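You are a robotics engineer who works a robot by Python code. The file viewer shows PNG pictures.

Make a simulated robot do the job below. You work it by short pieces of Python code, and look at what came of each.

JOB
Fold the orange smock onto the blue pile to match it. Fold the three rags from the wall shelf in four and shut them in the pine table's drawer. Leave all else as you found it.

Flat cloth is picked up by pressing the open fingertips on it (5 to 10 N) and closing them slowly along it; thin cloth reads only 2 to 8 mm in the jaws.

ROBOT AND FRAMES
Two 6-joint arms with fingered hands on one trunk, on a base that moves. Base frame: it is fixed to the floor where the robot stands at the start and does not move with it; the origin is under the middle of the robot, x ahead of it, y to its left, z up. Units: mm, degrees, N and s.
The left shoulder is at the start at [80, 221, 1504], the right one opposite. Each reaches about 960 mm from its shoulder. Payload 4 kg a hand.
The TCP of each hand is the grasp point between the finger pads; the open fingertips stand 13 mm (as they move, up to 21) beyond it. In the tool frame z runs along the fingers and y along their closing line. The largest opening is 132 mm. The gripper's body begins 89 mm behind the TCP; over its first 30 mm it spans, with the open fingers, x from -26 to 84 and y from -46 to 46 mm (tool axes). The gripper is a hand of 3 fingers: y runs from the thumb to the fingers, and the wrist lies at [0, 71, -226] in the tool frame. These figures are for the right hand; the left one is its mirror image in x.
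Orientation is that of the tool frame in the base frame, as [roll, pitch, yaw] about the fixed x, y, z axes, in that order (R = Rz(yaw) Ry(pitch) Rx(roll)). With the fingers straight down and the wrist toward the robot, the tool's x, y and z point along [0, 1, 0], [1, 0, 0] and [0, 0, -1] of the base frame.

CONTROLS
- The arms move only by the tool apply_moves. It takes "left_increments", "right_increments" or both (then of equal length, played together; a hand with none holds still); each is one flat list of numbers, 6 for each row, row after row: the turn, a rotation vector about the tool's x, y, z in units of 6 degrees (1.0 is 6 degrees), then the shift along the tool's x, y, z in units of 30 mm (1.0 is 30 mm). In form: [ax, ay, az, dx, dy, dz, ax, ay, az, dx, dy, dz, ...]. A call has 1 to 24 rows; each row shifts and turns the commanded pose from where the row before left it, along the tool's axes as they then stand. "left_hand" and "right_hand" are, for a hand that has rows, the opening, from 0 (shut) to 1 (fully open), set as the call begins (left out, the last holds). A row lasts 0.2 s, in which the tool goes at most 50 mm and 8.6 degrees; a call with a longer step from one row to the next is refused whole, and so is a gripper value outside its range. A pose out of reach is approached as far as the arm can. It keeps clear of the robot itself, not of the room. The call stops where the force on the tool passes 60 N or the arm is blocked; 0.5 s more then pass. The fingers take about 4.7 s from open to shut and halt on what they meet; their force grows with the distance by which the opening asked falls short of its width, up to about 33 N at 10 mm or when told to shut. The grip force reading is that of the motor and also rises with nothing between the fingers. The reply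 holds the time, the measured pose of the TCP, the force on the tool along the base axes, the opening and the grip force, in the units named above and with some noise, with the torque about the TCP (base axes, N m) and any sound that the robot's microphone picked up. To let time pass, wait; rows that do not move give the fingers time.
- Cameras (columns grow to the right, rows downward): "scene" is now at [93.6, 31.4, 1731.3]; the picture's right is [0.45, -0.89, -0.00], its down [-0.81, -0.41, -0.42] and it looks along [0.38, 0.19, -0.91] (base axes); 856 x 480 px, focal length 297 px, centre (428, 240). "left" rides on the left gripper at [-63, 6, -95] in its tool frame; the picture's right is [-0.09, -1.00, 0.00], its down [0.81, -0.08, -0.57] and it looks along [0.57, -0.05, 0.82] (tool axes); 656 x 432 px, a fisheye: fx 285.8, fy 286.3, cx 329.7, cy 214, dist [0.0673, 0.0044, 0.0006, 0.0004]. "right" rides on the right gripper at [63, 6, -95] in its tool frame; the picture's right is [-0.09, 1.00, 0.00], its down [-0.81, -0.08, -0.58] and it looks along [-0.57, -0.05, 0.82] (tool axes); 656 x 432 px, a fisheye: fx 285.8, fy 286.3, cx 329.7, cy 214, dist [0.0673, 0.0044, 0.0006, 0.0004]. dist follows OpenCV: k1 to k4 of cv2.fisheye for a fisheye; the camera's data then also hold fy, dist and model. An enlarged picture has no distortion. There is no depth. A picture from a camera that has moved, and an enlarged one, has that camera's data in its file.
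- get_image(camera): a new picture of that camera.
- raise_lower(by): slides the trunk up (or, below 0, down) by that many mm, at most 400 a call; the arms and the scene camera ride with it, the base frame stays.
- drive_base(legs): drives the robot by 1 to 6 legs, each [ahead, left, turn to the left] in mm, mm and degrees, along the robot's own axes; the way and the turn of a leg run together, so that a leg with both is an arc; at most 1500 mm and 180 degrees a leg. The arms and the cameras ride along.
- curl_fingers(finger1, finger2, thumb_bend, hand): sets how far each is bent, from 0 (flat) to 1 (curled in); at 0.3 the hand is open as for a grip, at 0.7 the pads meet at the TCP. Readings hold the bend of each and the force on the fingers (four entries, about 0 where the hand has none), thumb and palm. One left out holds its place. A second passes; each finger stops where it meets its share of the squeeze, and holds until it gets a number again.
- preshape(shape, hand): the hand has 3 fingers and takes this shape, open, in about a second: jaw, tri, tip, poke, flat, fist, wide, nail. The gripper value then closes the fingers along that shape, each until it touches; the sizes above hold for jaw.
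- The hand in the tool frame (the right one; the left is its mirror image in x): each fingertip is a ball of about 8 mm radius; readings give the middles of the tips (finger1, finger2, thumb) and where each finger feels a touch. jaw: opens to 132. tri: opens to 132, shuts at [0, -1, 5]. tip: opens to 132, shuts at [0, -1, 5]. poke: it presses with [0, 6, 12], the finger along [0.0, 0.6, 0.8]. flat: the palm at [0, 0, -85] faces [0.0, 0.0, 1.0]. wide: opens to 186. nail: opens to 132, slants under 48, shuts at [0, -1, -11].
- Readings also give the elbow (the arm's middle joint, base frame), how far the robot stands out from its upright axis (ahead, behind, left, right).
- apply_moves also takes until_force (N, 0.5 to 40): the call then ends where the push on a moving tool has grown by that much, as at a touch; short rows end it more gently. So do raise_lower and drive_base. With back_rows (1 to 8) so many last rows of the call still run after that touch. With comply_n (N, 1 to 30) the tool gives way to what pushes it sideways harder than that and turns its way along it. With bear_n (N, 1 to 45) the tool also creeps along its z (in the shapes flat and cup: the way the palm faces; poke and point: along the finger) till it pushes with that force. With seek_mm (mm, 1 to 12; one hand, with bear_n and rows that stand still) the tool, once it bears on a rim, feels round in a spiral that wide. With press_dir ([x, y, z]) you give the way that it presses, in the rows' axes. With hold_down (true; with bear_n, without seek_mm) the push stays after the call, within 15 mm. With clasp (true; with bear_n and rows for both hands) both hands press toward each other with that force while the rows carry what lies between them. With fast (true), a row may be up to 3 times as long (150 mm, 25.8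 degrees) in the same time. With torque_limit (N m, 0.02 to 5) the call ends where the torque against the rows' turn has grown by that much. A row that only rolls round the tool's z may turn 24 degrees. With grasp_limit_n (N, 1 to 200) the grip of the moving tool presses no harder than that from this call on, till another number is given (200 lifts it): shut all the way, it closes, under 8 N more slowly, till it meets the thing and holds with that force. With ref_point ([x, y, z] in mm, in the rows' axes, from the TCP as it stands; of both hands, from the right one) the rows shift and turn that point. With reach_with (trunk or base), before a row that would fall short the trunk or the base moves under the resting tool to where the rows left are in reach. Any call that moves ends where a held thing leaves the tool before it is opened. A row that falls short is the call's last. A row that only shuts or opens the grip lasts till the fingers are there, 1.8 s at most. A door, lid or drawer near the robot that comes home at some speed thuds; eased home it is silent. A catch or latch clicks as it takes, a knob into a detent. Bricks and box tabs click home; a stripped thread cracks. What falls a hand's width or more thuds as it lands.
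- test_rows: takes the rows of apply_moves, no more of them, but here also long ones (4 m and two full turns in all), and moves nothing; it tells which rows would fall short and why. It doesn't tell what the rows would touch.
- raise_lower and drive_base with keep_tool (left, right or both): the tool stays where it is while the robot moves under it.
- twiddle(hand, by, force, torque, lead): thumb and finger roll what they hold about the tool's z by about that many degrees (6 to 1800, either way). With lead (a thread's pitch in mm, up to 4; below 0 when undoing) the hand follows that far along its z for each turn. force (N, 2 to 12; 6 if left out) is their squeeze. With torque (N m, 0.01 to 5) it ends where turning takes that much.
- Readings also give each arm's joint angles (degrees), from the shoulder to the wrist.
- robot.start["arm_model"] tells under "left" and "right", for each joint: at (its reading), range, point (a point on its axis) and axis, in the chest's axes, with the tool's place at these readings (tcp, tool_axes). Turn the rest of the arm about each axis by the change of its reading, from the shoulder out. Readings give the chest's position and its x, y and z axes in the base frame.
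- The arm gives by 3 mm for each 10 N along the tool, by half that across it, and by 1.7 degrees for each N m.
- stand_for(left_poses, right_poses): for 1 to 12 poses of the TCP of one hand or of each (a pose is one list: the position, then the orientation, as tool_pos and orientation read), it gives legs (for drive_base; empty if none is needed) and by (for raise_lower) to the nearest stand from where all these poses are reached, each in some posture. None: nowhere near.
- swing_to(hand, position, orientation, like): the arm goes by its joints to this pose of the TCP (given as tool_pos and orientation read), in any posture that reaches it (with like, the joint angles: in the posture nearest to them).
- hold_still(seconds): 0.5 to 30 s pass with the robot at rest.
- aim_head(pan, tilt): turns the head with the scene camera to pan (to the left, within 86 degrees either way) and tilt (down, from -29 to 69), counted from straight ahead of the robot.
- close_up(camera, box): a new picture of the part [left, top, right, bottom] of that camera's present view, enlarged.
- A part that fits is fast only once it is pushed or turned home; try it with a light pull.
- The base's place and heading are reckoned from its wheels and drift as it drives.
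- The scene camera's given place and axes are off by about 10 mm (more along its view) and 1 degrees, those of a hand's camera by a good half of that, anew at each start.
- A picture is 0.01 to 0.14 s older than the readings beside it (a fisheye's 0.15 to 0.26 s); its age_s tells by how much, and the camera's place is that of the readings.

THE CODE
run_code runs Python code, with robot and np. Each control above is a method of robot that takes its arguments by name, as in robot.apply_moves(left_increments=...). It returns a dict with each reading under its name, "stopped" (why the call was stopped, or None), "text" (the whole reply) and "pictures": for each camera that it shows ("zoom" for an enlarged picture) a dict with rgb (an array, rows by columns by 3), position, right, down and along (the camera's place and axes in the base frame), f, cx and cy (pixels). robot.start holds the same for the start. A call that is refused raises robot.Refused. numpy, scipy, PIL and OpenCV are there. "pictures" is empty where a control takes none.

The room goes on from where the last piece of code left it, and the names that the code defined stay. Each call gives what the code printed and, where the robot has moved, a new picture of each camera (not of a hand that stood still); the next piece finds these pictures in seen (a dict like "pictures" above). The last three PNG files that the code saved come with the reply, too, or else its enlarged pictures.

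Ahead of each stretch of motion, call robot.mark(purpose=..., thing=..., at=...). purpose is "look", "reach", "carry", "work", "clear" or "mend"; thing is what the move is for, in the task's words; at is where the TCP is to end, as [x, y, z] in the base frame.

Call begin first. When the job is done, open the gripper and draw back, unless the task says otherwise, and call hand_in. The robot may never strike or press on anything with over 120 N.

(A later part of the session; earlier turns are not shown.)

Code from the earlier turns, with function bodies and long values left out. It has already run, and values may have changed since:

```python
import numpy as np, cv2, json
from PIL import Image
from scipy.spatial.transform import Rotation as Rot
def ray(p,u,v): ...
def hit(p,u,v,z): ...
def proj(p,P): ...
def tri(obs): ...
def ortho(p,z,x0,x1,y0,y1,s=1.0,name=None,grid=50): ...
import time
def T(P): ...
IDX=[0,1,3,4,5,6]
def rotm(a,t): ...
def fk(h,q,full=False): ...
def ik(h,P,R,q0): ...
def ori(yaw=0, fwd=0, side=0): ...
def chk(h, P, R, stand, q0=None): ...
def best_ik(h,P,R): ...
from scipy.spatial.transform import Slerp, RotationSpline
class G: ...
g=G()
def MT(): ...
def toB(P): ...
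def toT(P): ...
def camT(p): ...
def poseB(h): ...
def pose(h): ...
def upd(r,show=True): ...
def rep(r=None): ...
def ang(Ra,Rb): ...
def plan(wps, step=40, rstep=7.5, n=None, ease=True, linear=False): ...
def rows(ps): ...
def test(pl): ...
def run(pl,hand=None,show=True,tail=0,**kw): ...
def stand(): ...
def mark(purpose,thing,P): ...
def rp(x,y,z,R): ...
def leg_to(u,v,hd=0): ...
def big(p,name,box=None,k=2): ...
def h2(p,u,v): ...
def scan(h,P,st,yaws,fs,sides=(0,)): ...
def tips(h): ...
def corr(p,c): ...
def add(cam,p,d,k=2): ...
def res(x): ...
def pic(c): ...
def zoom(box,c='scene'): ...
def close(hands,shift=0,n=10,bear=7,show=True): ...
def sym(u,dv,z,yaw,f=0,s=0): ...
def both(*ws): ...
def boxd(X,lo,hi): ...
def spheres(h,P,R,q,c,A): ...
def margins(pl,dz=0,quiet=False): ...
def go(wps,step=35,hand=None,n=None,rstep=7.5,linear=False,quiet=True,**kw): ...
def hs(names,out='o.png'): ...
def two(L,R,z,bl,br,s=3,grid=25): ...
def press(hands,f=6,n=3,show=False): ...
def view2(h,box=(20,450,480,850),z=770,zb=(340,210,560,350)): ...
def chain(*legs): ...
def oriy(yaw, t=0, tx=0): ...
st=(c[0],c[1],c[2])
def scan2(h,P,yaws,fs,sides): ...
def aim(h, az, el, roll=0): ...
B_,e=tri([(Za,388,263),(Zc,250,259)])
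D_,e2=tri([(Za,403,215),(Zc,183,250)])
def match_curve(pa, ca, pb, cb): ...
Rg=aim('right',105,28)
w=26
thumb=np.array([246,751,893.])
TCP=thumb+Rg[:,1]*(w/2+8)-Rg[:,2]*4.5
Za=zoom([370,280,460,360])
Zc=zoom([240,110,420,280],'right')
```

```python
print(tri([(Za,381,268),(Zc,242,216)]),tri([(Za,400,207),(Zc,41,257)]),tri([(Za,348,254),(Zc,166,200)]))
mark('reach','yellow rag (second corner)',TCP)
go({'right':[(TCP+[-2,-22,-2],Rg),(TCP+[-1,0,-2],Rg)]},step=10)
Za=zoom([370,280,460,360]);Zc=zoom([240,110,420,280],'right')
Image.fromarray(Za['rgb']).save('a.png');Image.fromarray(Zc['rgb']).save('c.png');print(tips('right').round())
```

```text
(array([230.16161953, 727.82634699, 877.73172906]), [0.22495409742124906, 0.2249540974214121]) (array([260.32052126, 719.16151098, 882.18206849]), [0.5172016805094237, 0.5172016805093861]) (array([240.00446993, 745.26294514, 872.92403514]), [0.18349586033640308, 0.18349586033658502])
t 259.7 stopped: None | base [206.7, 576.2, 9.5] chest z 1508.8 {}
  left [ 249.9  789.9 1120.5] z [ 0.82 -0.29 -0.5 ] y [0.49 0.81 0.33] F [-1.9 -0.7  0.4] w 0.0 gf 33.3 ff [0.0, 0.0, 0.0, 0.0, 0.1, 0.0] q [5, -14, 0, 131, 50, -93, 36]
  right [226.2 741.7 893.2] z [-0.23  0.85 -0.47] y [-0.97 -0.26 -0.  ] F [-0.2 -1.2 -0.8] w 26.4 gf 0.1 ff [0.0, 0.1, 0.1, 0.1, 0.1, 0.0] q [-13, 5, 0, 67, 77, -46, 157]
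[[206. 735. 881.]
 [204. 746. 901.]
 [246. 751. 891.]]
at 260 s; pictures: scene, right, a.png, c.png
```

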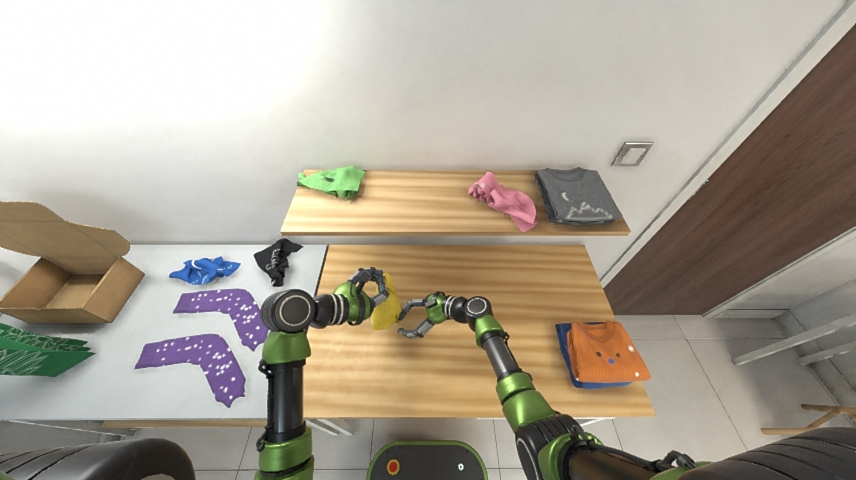

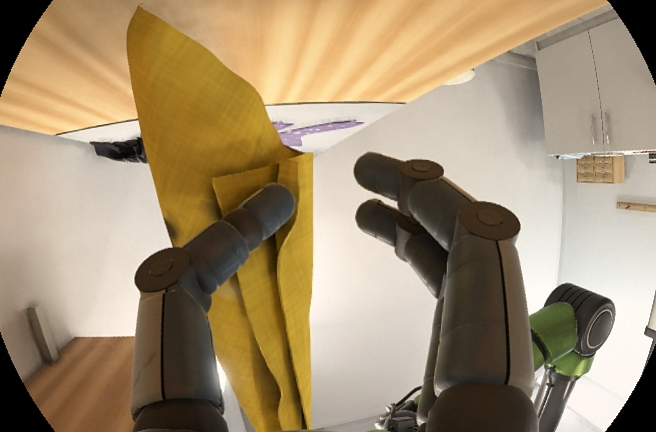

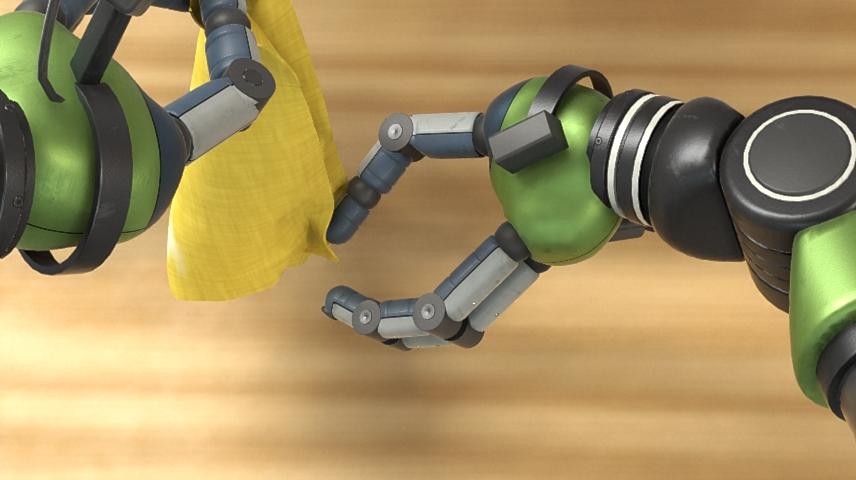

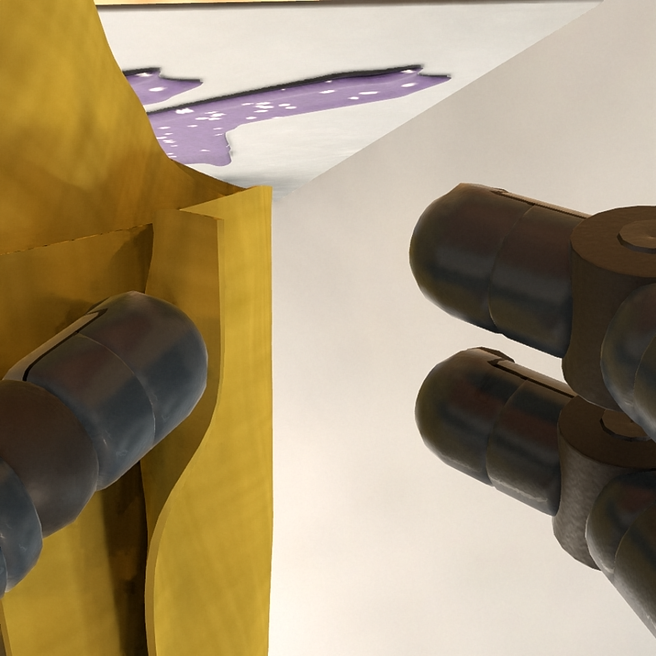

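```python
mark('mend','yellow rag (turn it for the second corner)',[285,680,897])
wp={'left':[((250,790,1120),ori(50,48,-26)),((250,790,1120),ori(78,38,-22))],'right':[((245,690,897),aim('right',104,27)),((285,675,897),aim('right',102,25))]}
go(wp,step=14,rstep=3.5,quiet=False)
time.sleep(3.5)
Za=zoom([360,265,470,355]);Zc=zoom([220,100,420,280],'right')
Image.fromarray(Za['rgb']).save('a.png');Image.fromarray(Zc['rgb']).save('c.png');print(tips('right').round())
```

```text
left margins [16, 16, 17, 17, 17, 17, 17, 18, 18, 18, 18, 18, 18, 18, 18] end q [7, -9, 128, 62, -89, 79] shelf 112 table 346 dq 3
right margins [15, 15, 16, 16, 17, 17, 18, 18, 19, 19, 20, 20, 21, 21, 21] end q [-2, 14, 55, 82, -53, 150] shelf 108 table 89 dq 1
arm-arm 155
t 263.5 stopped: None | base [206.7, 576.2, 9.5] chest z 1508.8 {}
  left [ 249.8  790.4 1120.2] z [ 0.62 -0.29 -0.73] y [ 0.16  0.96 -0.25] F [-1.4 -0.2  0.3] w 0.0 gf 33.1 ff [0.0, 0.0, 0.1, 0.1, 0.0, 0.1] q [8, -10, 0, 129, 62, -88, 79]
  right [284.9 675.2 896.7] z [-0.19  0.89 -0.42] y [-0.98 -0.21  0.  ] F [ 0.3 -0.1 -1.4] w 26.4 gf 0.0 ff [0.0, 0.1, 0.0, 0.0, 0.0, 0.0] q [-2, 13, 0, 56, 82, -53, 150]
[[264. 670. 884.]
 [263. 680. 905.]
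 [305. 684. 895.]]
at 265 s; pictures: scene, right, left, a.png, c.png
```

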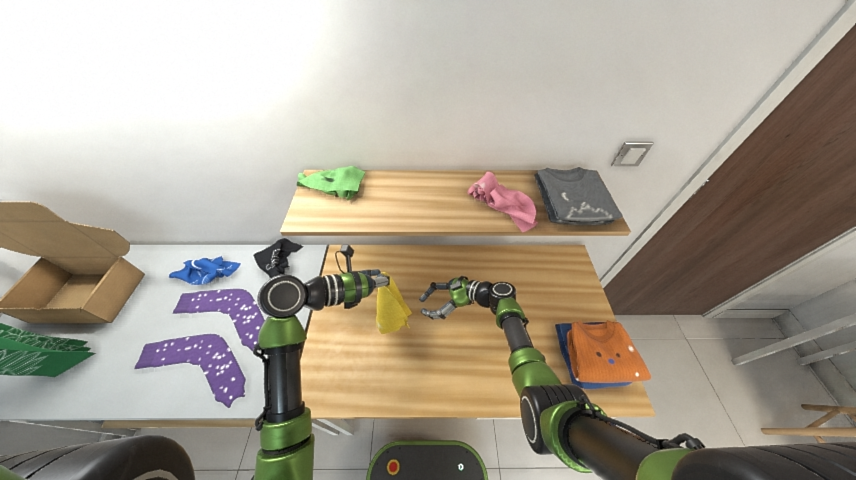

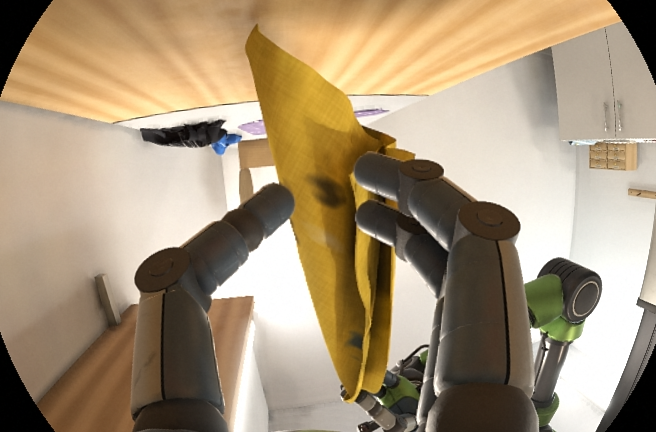

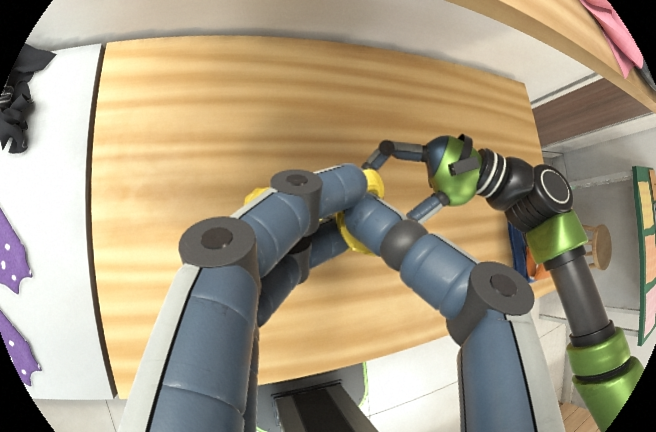

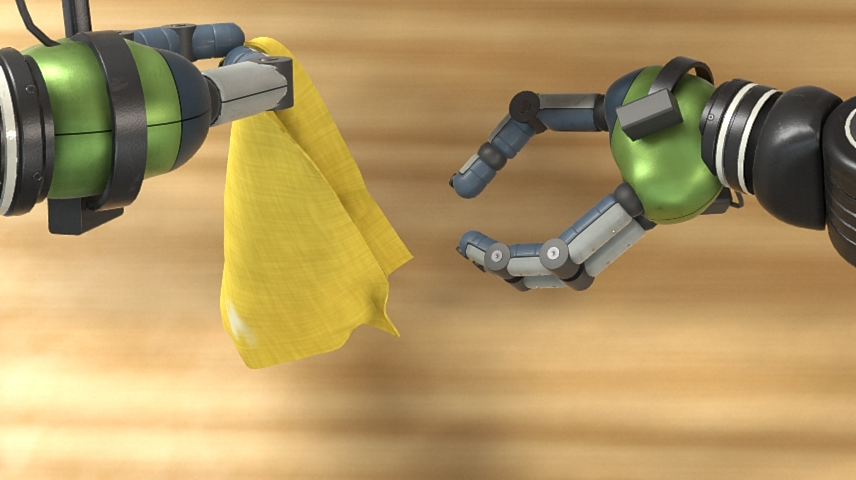

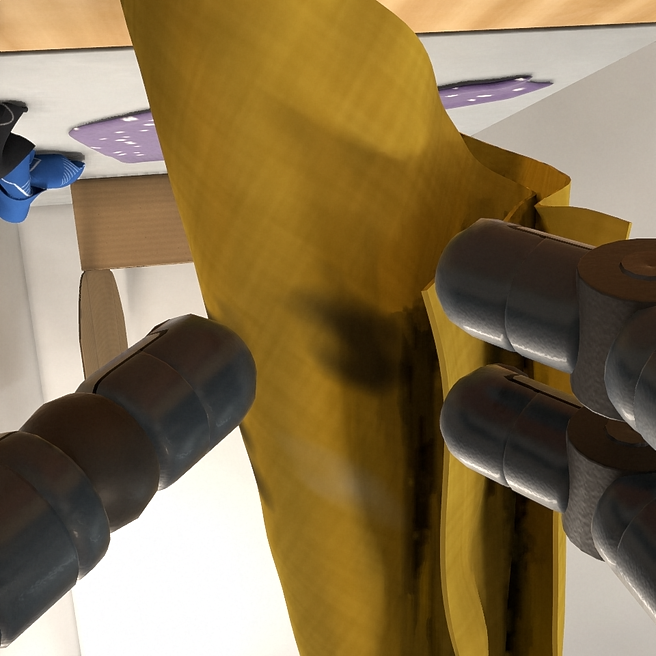

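```python
print('B',tri([(Za,400,337),(Zc,631,222)]),'D',tri([(Za,413,257),(Zc,423,292)]),'Bbend',tri([(Za,362,323),(Zc,538,207)]))
print('D side');match_curve(Za,[(390,225),(365,185),(340,135)],Zc,[(423,292),(440,370),(443,450),(441,520),(450,650)])
print('B side');match_curve(Za,[(386,310),(387,283),(370,250)],Zc,[(631,222),(610,330),(565,430),(555,520),(557,650)])
print('D bottom');match_curve(Za,[(400,267),(390,276)],Zc,[(423,292),(470,250),(530,197)])
print('C',tri([(pic('right'),257,25),(pic('left'),245,203)]))
```

```text
B (array([219.9477718 , 719.83222895, 877.94047259]), [0.2929673001130944, 0.29296730011296995]) D (array([263.70821542, 713.43200744, 887.1595356 ]), [0.4850915083976994, 0.48509150839756554]) Bbend (array([230.2131088 , 741.93892519, 872.98014243]), [0.328755018259084, 0.32875501825905074])
D side
   [261. 724. 933.] 0.0
   [262. 735. 970.] 3.9
   [270. 749. 984.] 16.8
B side
   [225. 726. 904.] 0.0
   [233. 725. 920.] 0.0
   [234. 732. 960.] 0.0
D bottom
   [258. 721. 885.] 0.0
   [254. 726. 883.] 0.0
C (array([311.86346557, 823.47260939, 742.94922413]), [1.3495527703420862, 1.3495527703420642])
at 265 s; pictures: none, as the robot has not moved
```

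```python
qR=np.array(g.st['right_joint angles'])[IDX];qL=np.array(g.st['left_joint angles'])[IDX]
for d in ([0,0,0],[-40,-30,0],[-50,-60,10]):
    print(d,chk('left',np.array([250,790,1120])+d,ori(78,38,-22),st,qL)[1:],[(az,el)+chk('right',np.array([265,743,904])+d,aim('right',az,el),st,qR)[1:] for az in (132,138) for el in (25,35)])
```

```text
[0, 0, 0] (0, 19) [(132, 25, 15, -1), (132, 35, 0, 31), (138, 25, 35, 8), (138, 35, 0, 19)]
[-40, -30, 0] (0, 13) [(132, 25, 0, 32), (132, 35, 0, 25), (138, 25, 0, 20), (138, 35, 0, 30)]
[-50, -60, 10] (0, 10) [(132, 25, 0, 28), (132, 35, 0, 24), (138, 25, 0, 32), (138, 35, 0, 27)]
at 265 s; pictures: none, as the robot has not moved
```

```python
Rg=aim('right',134,35);w=38
fm=np.array([243,728,905.]);TCP=fm-Rg[:,1]*(w/2+8)-Rg[:,2]*5;print(TCP)
mark('reach','yellow rag (second corner)',TCP)
go({'right':[(TCP+[14,-58,0],Rg)]},step=14,rstep=6,hand=w/132,quiet=False,show=False)
go({'right':[(TCP,Rg)]},step=9,quiet=False)
Za=zoom([370,280,460,360]);Zc=zoom([240,110,420,280],'right')
Image.fromarray(Za['rgb']).save('a.png');Image.fromarray(Zc['rgb']).save('c.png');print(tips('right').round())
```

```text
[265.26732873 743.80953266 907.86788218]
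right margins [22, 23, 25, 27, 29, 32, 32, 30] end q [-6, 33, 33, 69, -73, 137] shelf 18 table 91 dq 3
arm-arm 193
right margins [31, 31, 32, 32, 32, 32, 32, 32, 32] end q [-13, 31, 35, 70, -67, 140] shelf 19 table 121 dq 1
arm-arm 152
t 269.1 stopped: None | base [206.7, 576.2, 9.5] chest z 1508.8 {}
  left [ 250.   790.2 1119.4] z [ 0.62 -0.29 -0.73] y [ 0.17  0.95 -0.25] F [-1.6 -0.   0.2] w 0.0 gf 32.7 ff [0.0, 0.0, 0.0, 0.0, 0.0, 0.0] q [7, -10, 0, 129, 62, -88, 79]
  right [266.2 743.9 908.1] z [-0.57  0.59 -0.58] y [-0.72 -0.69  0.  ] F [-1.4 -0.5  0.6] w 38.0 gf 0.1 ff [0.0, 0.0, 0.0, 0.0, 0.1, 0.1] q [-13, 30, 0, 37, 70, -68, 141]
[[249. 723. 895.]
 [239. 733. 915.]
 [284. 765. 905.]]
at 269 s; pictures: scene, right, a.png, c.png
```

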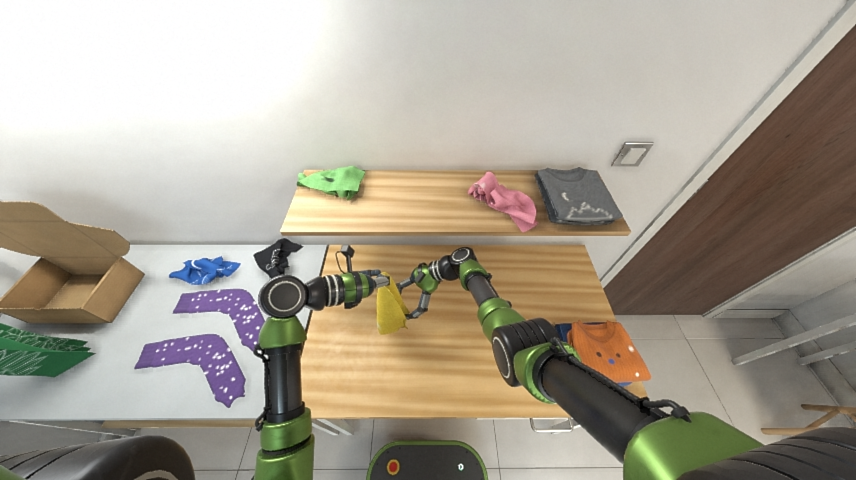

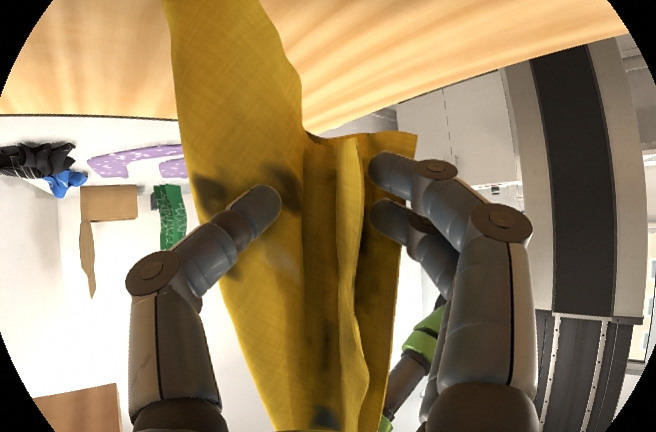

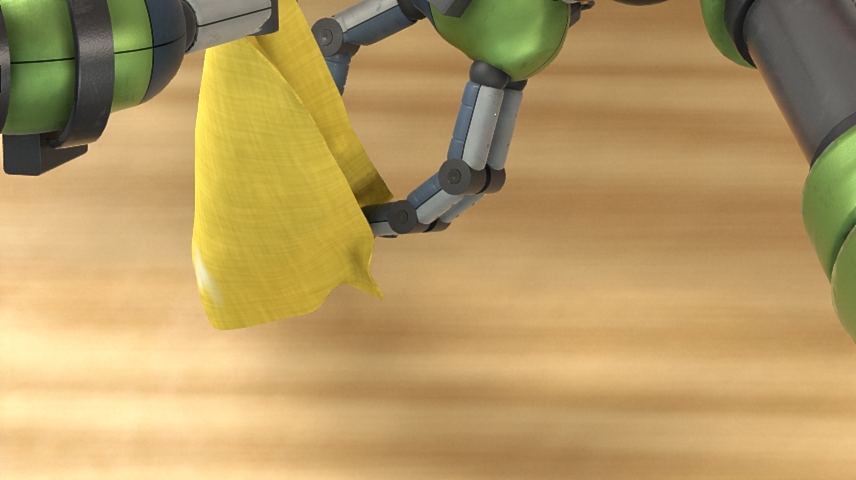

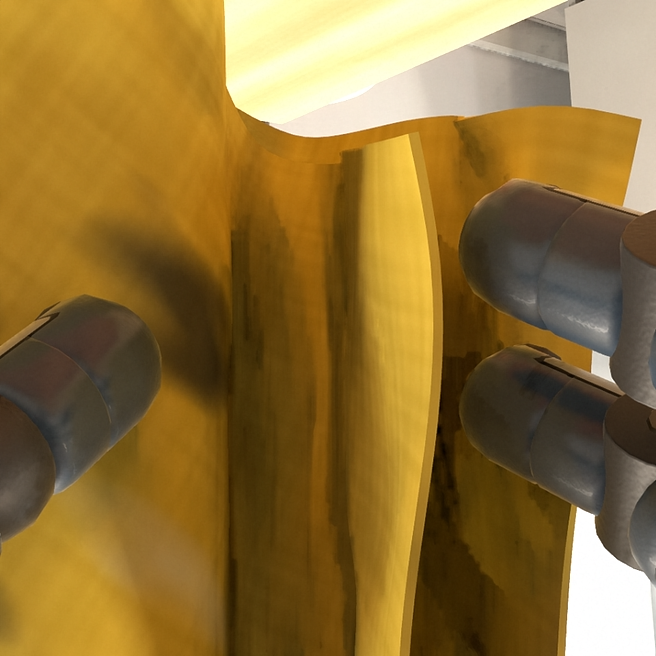

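```python
print(pose('left')[0],pose('right')[0])
print(tips('right'))
p=pic('scene'); pr=pic('right'); pl_=pic('left')
from PIL import Image
Image.fromarray(p['rgb']).save('s.png'); Image.fromarray(pr['rgb']).resize((1312,864)).save('r.png'); Image.fromarray(pl_['rgb']).save('l.png')
```

```text
[ 250.01430197  790.18850514 1119.4       ] [266.24011365 743.85727339 908.1       ]
[[249.14535998 723.48606448 894.77096236]
 [239.19878783 733.20756044 914.82609185]
 [283.80850178 765.39677909 905.15357288]]
at 270 s; pictures: s.png, r.png, l.png
```

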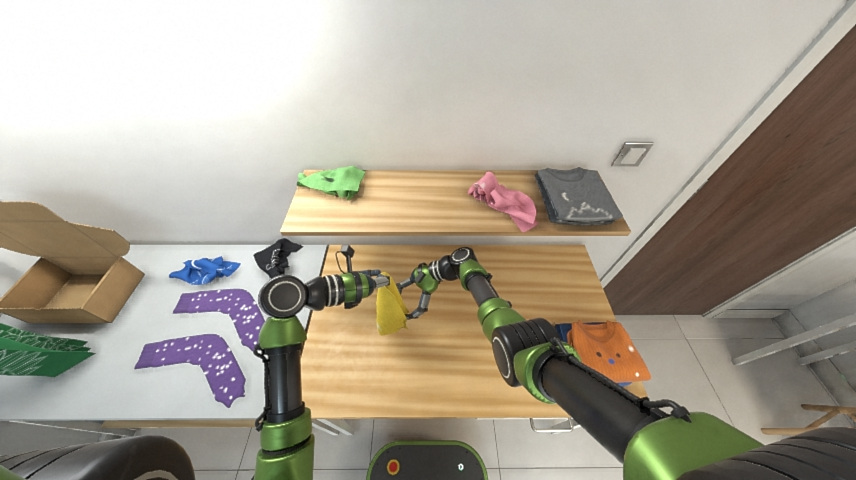

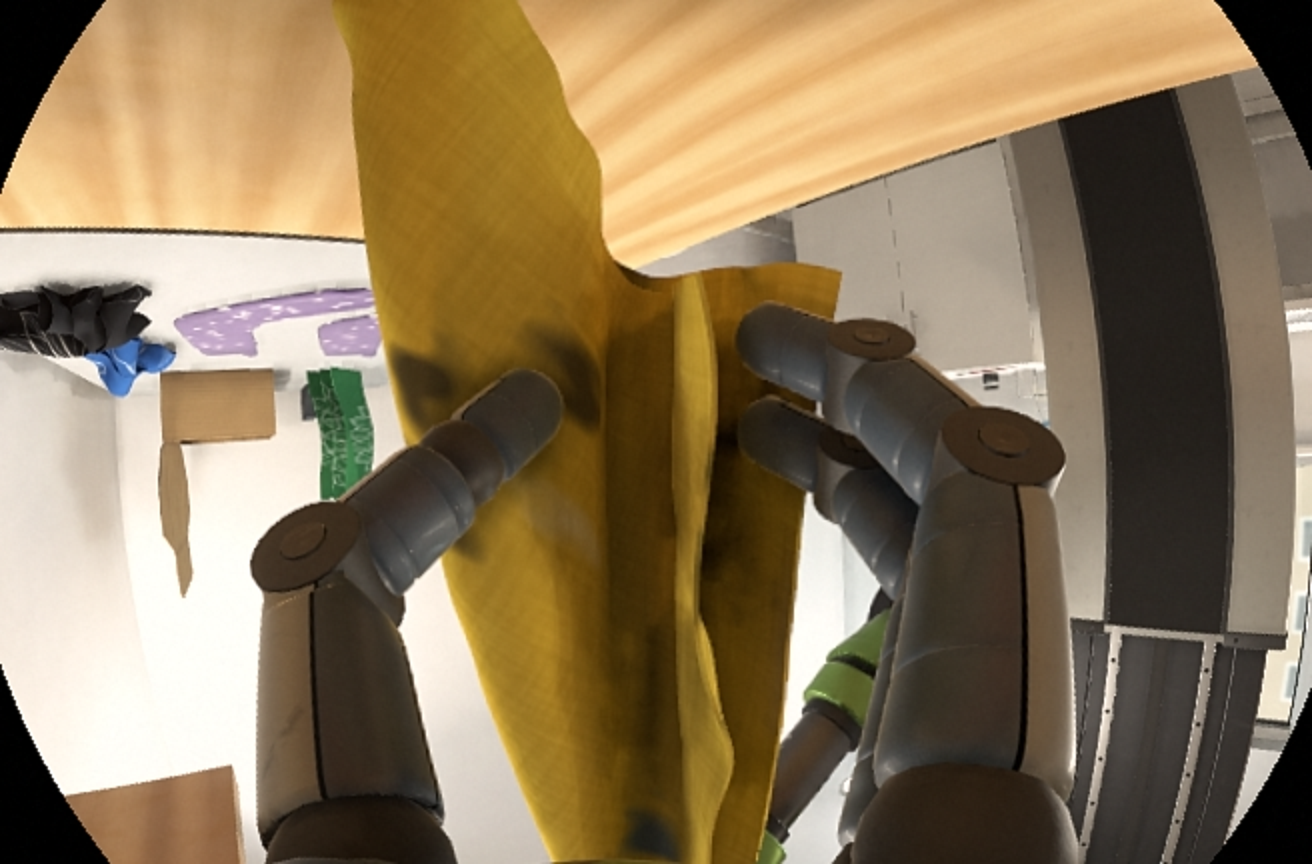

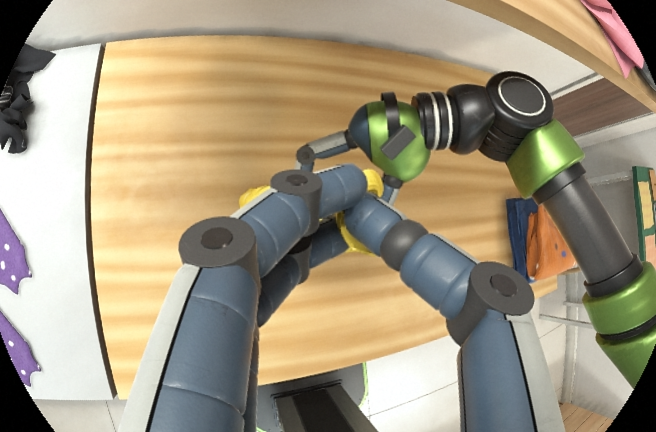

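```python
P,R=pose('right')
mark('reach','yellow rag',P+R[:,1]*14)
Rr=np.zeros((9,6));Rr[:7,4]=14/7/30
r=upd(robot.apply_moves(right_increments=Rr.ravel().tolist(),right_hand=0.0))
pr=pic('right');Image.fromarray(pr['rgb']).resize((1312,864)).save('r.png')
Z=zoom([340,230,480,350]);Image.fromarray(Z['rgb']).save('z.png')
```

```text
t 272.3 stopped: None | base [206.7, 576.2, 9.5] chest z 1508.8 {}
  left [ 250.   790.1 1119.4] z [ 0.62 -0.29 -0.73] y [ 0.17  0.95 -0.25] F [-1.9 -0.3 -0.2] w 0.0 gf 33.0 ff [0.0, 0.0, 0.0, 0.0, 0.0, 0.1] q [7, -10, 0, 129, 62, -88, 79]
  right [255.7 734.  908.6] z [-0.57  0.59 -0.57] y [-0.72 -0.69  0.  ] F [-0.4 -0.   0.8] w 0.0 gf 32.6 ff [0.0, 0.0, 0.0, 0.0, 0.1, 0.1] q [-12, 27, 0, 44, 68, -69, 143]
at 273 s; pictures: scene, right, r.png, z.png
```

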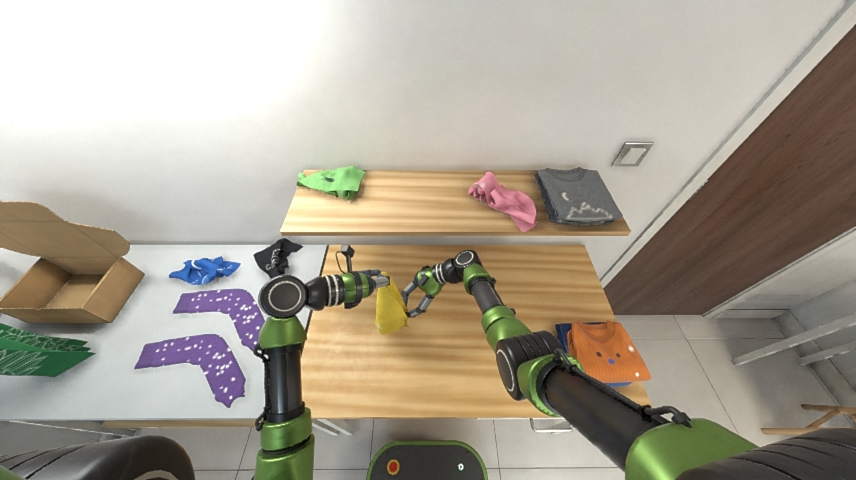

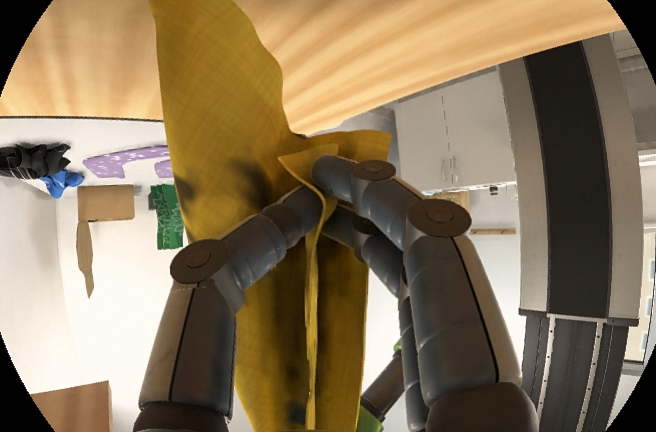

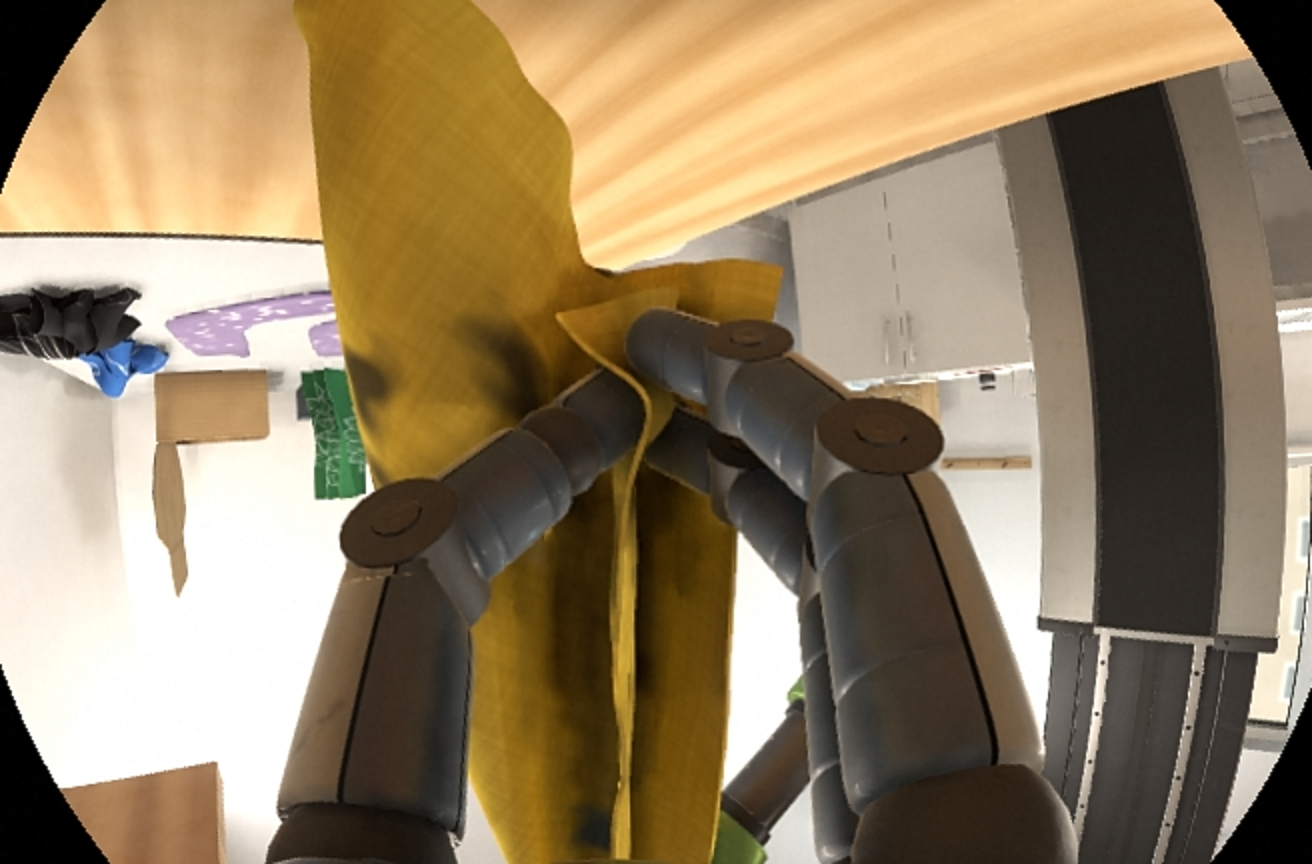

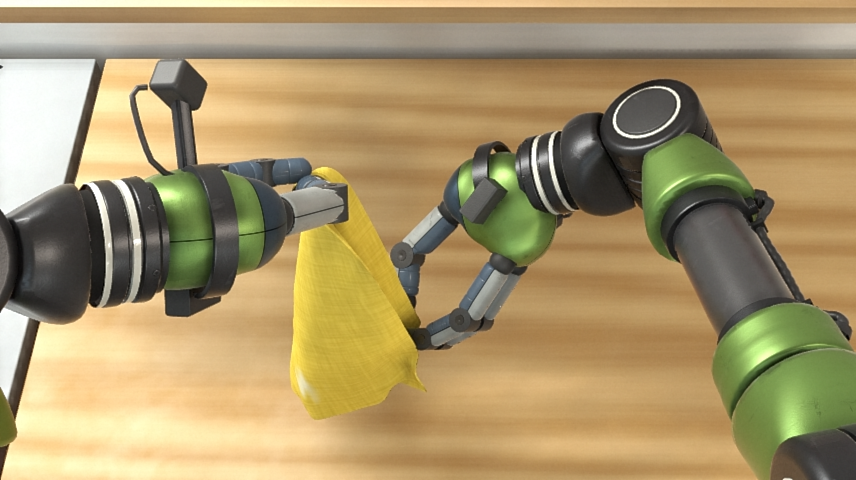

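```python
VC=680
PL0,RL0=pose('left');PR0,RR0=pose('right')
def arcw(PLe,RLe,RRe,d=212,k=4):
    L=[];Rr=[]
    sl=Slerp([0,1],Rot.from_matrix([RL0,RLe]));sr=Slerp([0,1],Rot.from_matrix([RR0,RRe]))
    for i in range(1,k+1):
        t=i/k;ph=np.radians(15+75*t)
        Pl=PL0+(np.array(PLe)-PL0)*np.array([t,t,t**2])
        L.append((Pl,sl(t).as_matrix()));Rr.append((Pl+d*np.array([0,-np.sin(ph),-np.cos(ph)]),sr(t).as_matrix()))
    return {'left':L,'right':Rr}
for yl,yr,f,s in [(110,-140,20,15),(120,-140,25,20),(120,-150,25,10),(130,-150,15,20),(110,-130,30,20)]:
    print(yl,yr,f,s)
    pl=plan(arcw((170,786,1050),ori(yl,f,-s),ori(yr,f,s)),step=30)
    margins(pl)
```

```text
110 -140 20 15
left margins [18, 17, 16, 15, 14, 14, 14, 14, 14, 15, 16] end q [4, -20, 131, 53, -77, 108] shelf 124 table 287 dq 3
right margins [26, 23, 21, 20, 21, 22, 24, 25, 19, 15, 13] end q [-10, -25, 133, 32, -51, 145] shelf 23 table 131 dq 13
arm-arm 122
120 -140 25 20
left margins [18, 17, 16, 15, 14, 14, 14, 14, 15, 15, 16] end q [6, -25, 131, 59, -65, 108] shelf 125 table 277 dq 3
right margins [26, 23, 22, 22, 23, 25, 27, 25, 20, 16, 14] end q [-7, -28, 132, 42, -43, 137] shelf 24 table 131 dq 13
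arm-arm 136
120 -150 25 10
left margins [18, 16, 15, 14, 13, 12, 12, 12, 12, 12, 13, 13] end q [-2, -25, 134, 45, -63, 114] shelf 125 table 286 dq 3
right margins [26, 22, 19, 18, 17, 17, 17, 17, 16, 13, 9, 5] end q [-19, -27, 134, 10, -40, 166] shelf 23 table 131 dq 13
arm-arm 124
130 -150 15 20
left margins [18, 17, 16, 15, 14, 14, 14, 14, 15, 16, 16] end q [5, -20, 130, 51, -69, 128] shelf 125 table 283 dq 5
right margins [26, 22, 19, 18, 17, 17, 17, 16, 16, 14, 13] end q [-7, -23, 133, 31, -53, 159] shelf 24 table 130 dq 12
arm-arm 146
110 -130 30 20
left margins [18, 17, 16, 15, 15, 14, 14, 14, 15, 15, 16, 16] end q [7, -27, 130, 63, -67, 94] shelf 125 table 276 dq 2
right margins [26, 24, 24, 25, 27, 30, 34, 29, 24, 19, 17, 15] end q [-6, -30, 131, 52, -42, 118] shelf 24 table 131 dq 13
arm-arm 125
at 273 s; pictures: none, as the robot has not moved
```

```python
mark('work','yellow rag',(170,574,1050))
go(arcw((170,786,1050),ori(120,22,-20),ori(-143,22,20)),step=28)
robot.hold_still(seconds=0.8)
Z=zoom([330,250,530,400]);Image.fromarray(Z['rgb']).save('z.png')
```

```text
t 275.7 stopped: None | base [206.7, 576.2, 9.5] chest z 1508.8 {}
  left [ 169.5  785.7 1050.6] z [ 0.38 -0.32 -0.87] y [-0.46  0.75 -0.47] F [-0.8 -0.4  0.8] w 0.0 gf 33.9 ff [0.1, 0.1, 0.0, 0.1, 0.1, 0.0] q [6, -23, 0, 131, 58, -68, 112]
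  right [ 170.2  573.  1050.1] z [ 0.37  0.32 -0.87] y [-0.74 -0.46 -0.49] F [ 0.4  0.5 -1.7] w 0.0 gf 33.4 ff [0.0, 0.0, 0.1, 0.0, 0.0, 0.0] q [-6, -27, 0, 132, 39, -46, 143]
at 277 s; pictures: scene, right, left, z.png
```

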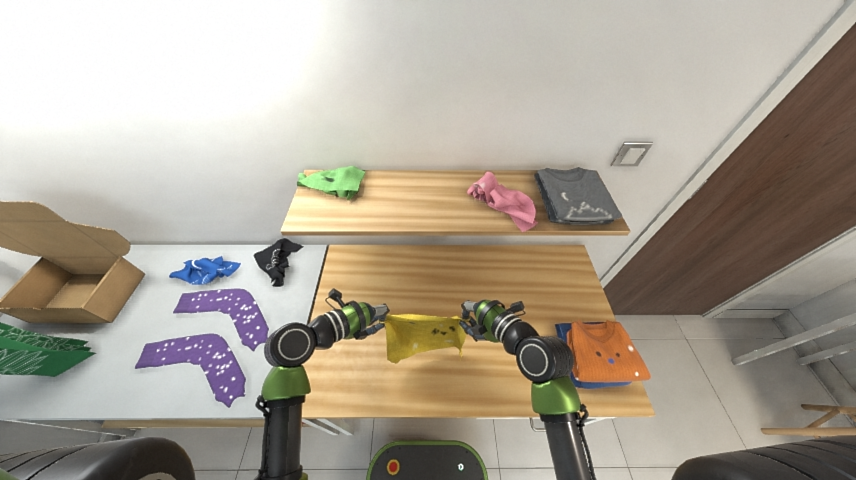

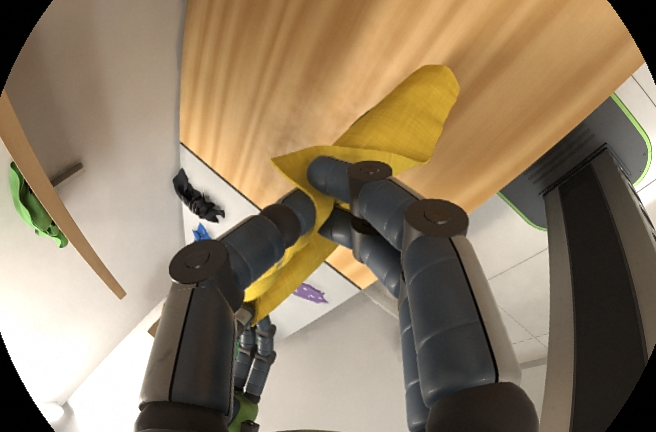

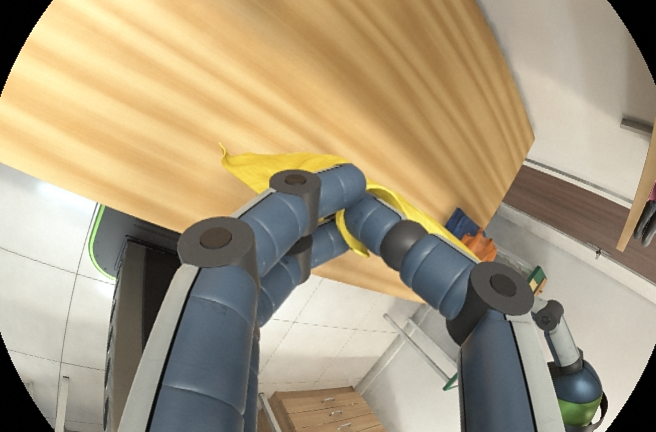

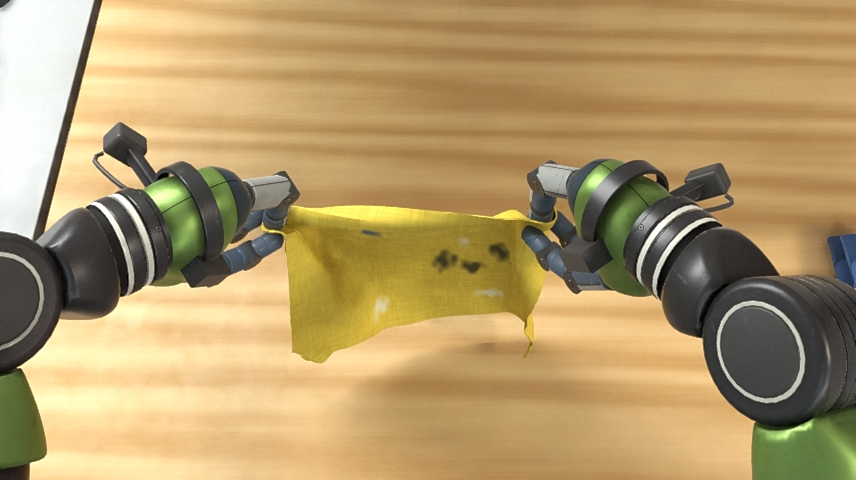

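```python
Z=zoom([372,300,482,375]);Image.fromarray(Z['rgb']).save('z.png')
ZL=zoom([180,100,420,260],'left');Image.fromarray(ZL['rgb']).save('zl.png')
ZR=zoom([240,40,500,260],'right');Image.fromarray(ZR['rgb']).save('zr.png')
print(Z['rgb'].shape,ZL['rgb'].shape,ZR['rgb'].shape, Z['position'])
```

```text
(480, 856, 3) (656, 656, 3) (656, 656, 3) [-123.77299374  665.20763546 1737.89961457]
at 278 s; pictures: z.png, zl.png, zr.png
```

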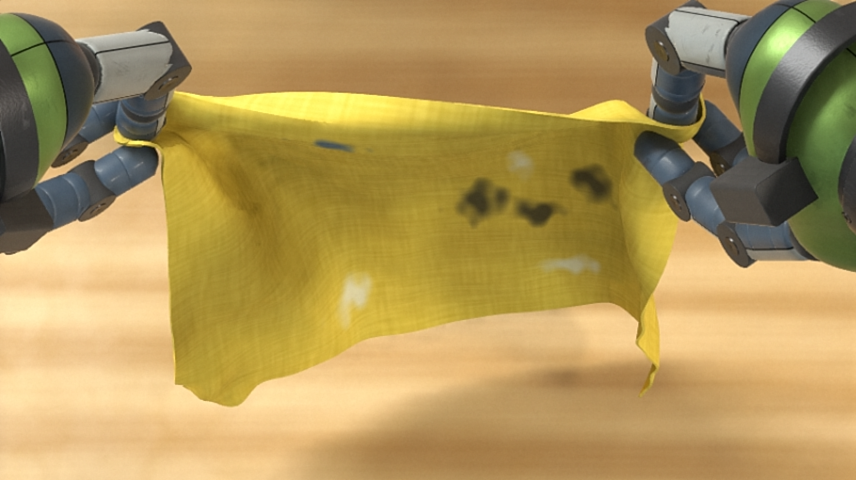

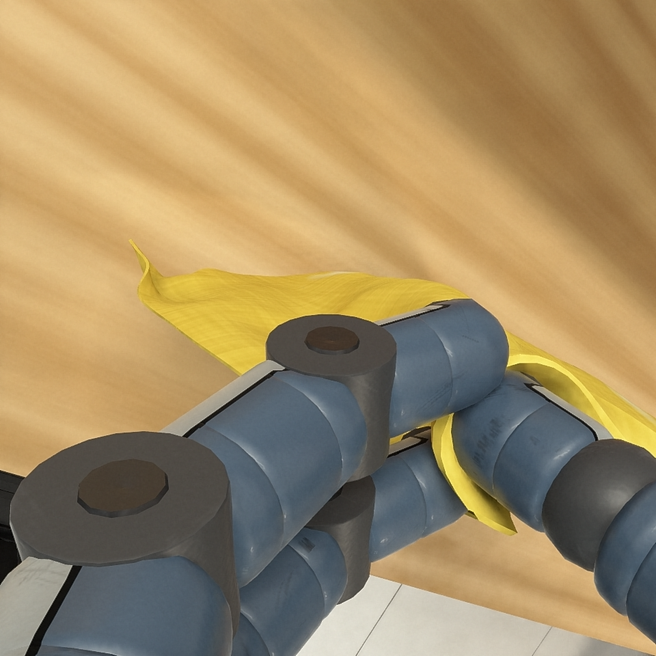

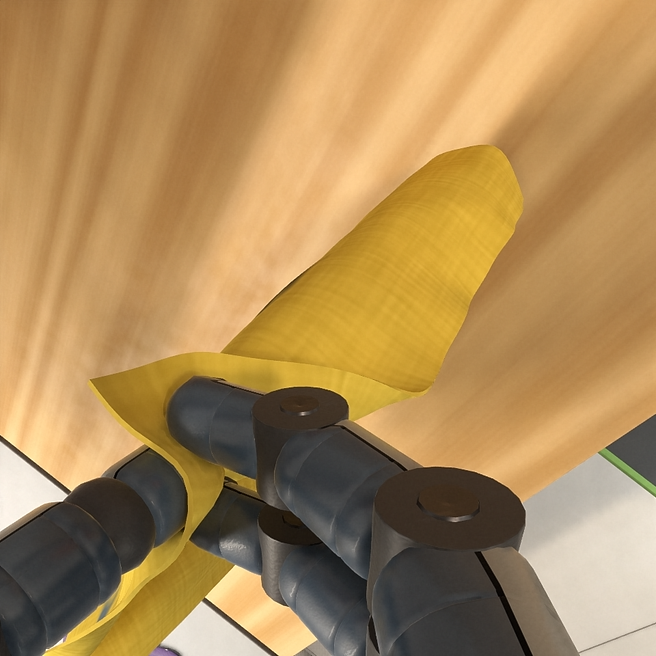

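```python
print(tri([(Z,177,384),(ZL,138,293)]))
print(tri([(Z,232,406),(ZL,131,241)]))
print(tri([(Z,177,384),(ZL,131,241)]))
print(tri([(Z,642,396),(ZR,500,148)]))
print(tri([(Z,702,96),(ZR,90,379)]))
print(tri([(Z,114,138),(ZL,514,533)]))
for z in (790,810,830): print(z,hit(Z,177,384,z),hit(Z,400,333,z),hit(Z,610,304,z),hit(Z,642,396,z))
```

```text
(array([134.66328919, 782.88830791, 848.63684798]), [1.586502097209876, 1.586502097210005])
(array([145.19283948, 770.67812094, 763.29804499]), [7.466137836239458, 7.466137836239526])
(array([146.24215768, 786.79658202, 811.72788314]), [0.3616202356888863, 0.3616202356889257])
(array([161.38165035, 565.05154455, 752.0277943 ]), [5.071674011396516, 5.071674011396532])
(array([ 189.60917682,  562.2886843 , 1054.11782832]), [7.576835278237247, 7.576835278237105])
(array([ 161.96035334,  782.66592636, 1066.80552294]), [2.074746160435167, 2.0747461604351733])
790 [152.82680915 789.37399473 790.        ] [176.56581418 682.1812621  790.        ] [190.2688818  578.58372974 790.        ] [146.51090629 565.87004819 790.        ]
810 [146.99075228 786.75417387 810.        ] [170.22888138 681.82313079 810.        ] [183.64282413 580.41143183 810.        ] [140.80811043 567.96599982 810.        ]
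830 [141.15469541 784.13435301 830.        ] [163.89194858 681.46499948 830.        ] [177.01676646 582.23913393 830.        ] [135.10531457 570.06195145 830.        ]
at 278 s; pictures: none, as the robot has not moved
```

```python
def sy(u,z,dv=107,yl=120,yr=-143,f=22,s=20): return ((u,VC+dv,z),ori(yl,f,-s)),((u,VC-dv,z),ori(yr,f,s))
mark('work','yellow rag',(318,573,868))
w=both(sy(172,1015),sy(205,985),sy(255,940),sy(318,868))
go(w,step=22,quiet=False)
Z=zoom([372,280,482,380]);Image.fromarray(Z['rgb']).save('z.png')
ortho(Z,763,100,400,500,860,2.5,'o.png',25)
```

```text
left margins [18, 20, 23, 27, 31, 35, 39, 43, 48, 52, 57, 60, 60, 61] end q [4, 1, 78, 72, -54, 83] shelf 104 table 97 dq 5
right margins [16, 18, 21, 25, 29, 33, 37, 41, 45, 50, 54, 59, 62, 63] end q [-4, -2, 81, 68, -31, 107] shelf 124 table 96 dq 4
arm-arm 140
t 281.1 stopped: None | base [206.7, 576.2, 9.5] chest z 1508.8 {}
  left [318.1 786.9 867.4] z [ 0.37 -0.32 -0.87] y [-0.47  0.75 -0.47] F [-1.2  0.1  0.5] w 0.0 gf 33.1 ff [0.1, 0.1, 0.1, 0.0, 0.0, 0.1] q [4, 0, 0, 78, 71, -53, 84]
  right [318.4 573.1 866.8] z [ 0.37  0.32 -0.87] y [-0.74 -0.46 -0.49] F [ 0.7  0.3 -1.3] w 0.0 gf 32.8 ff [0.0, 0.0, 0.1, 0.1, 0.0, 0.1] q [-4, -2, 0, 82, 68, -31, 107]
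at 281 s; pictures: scene, right, left, z.png, o.png
```

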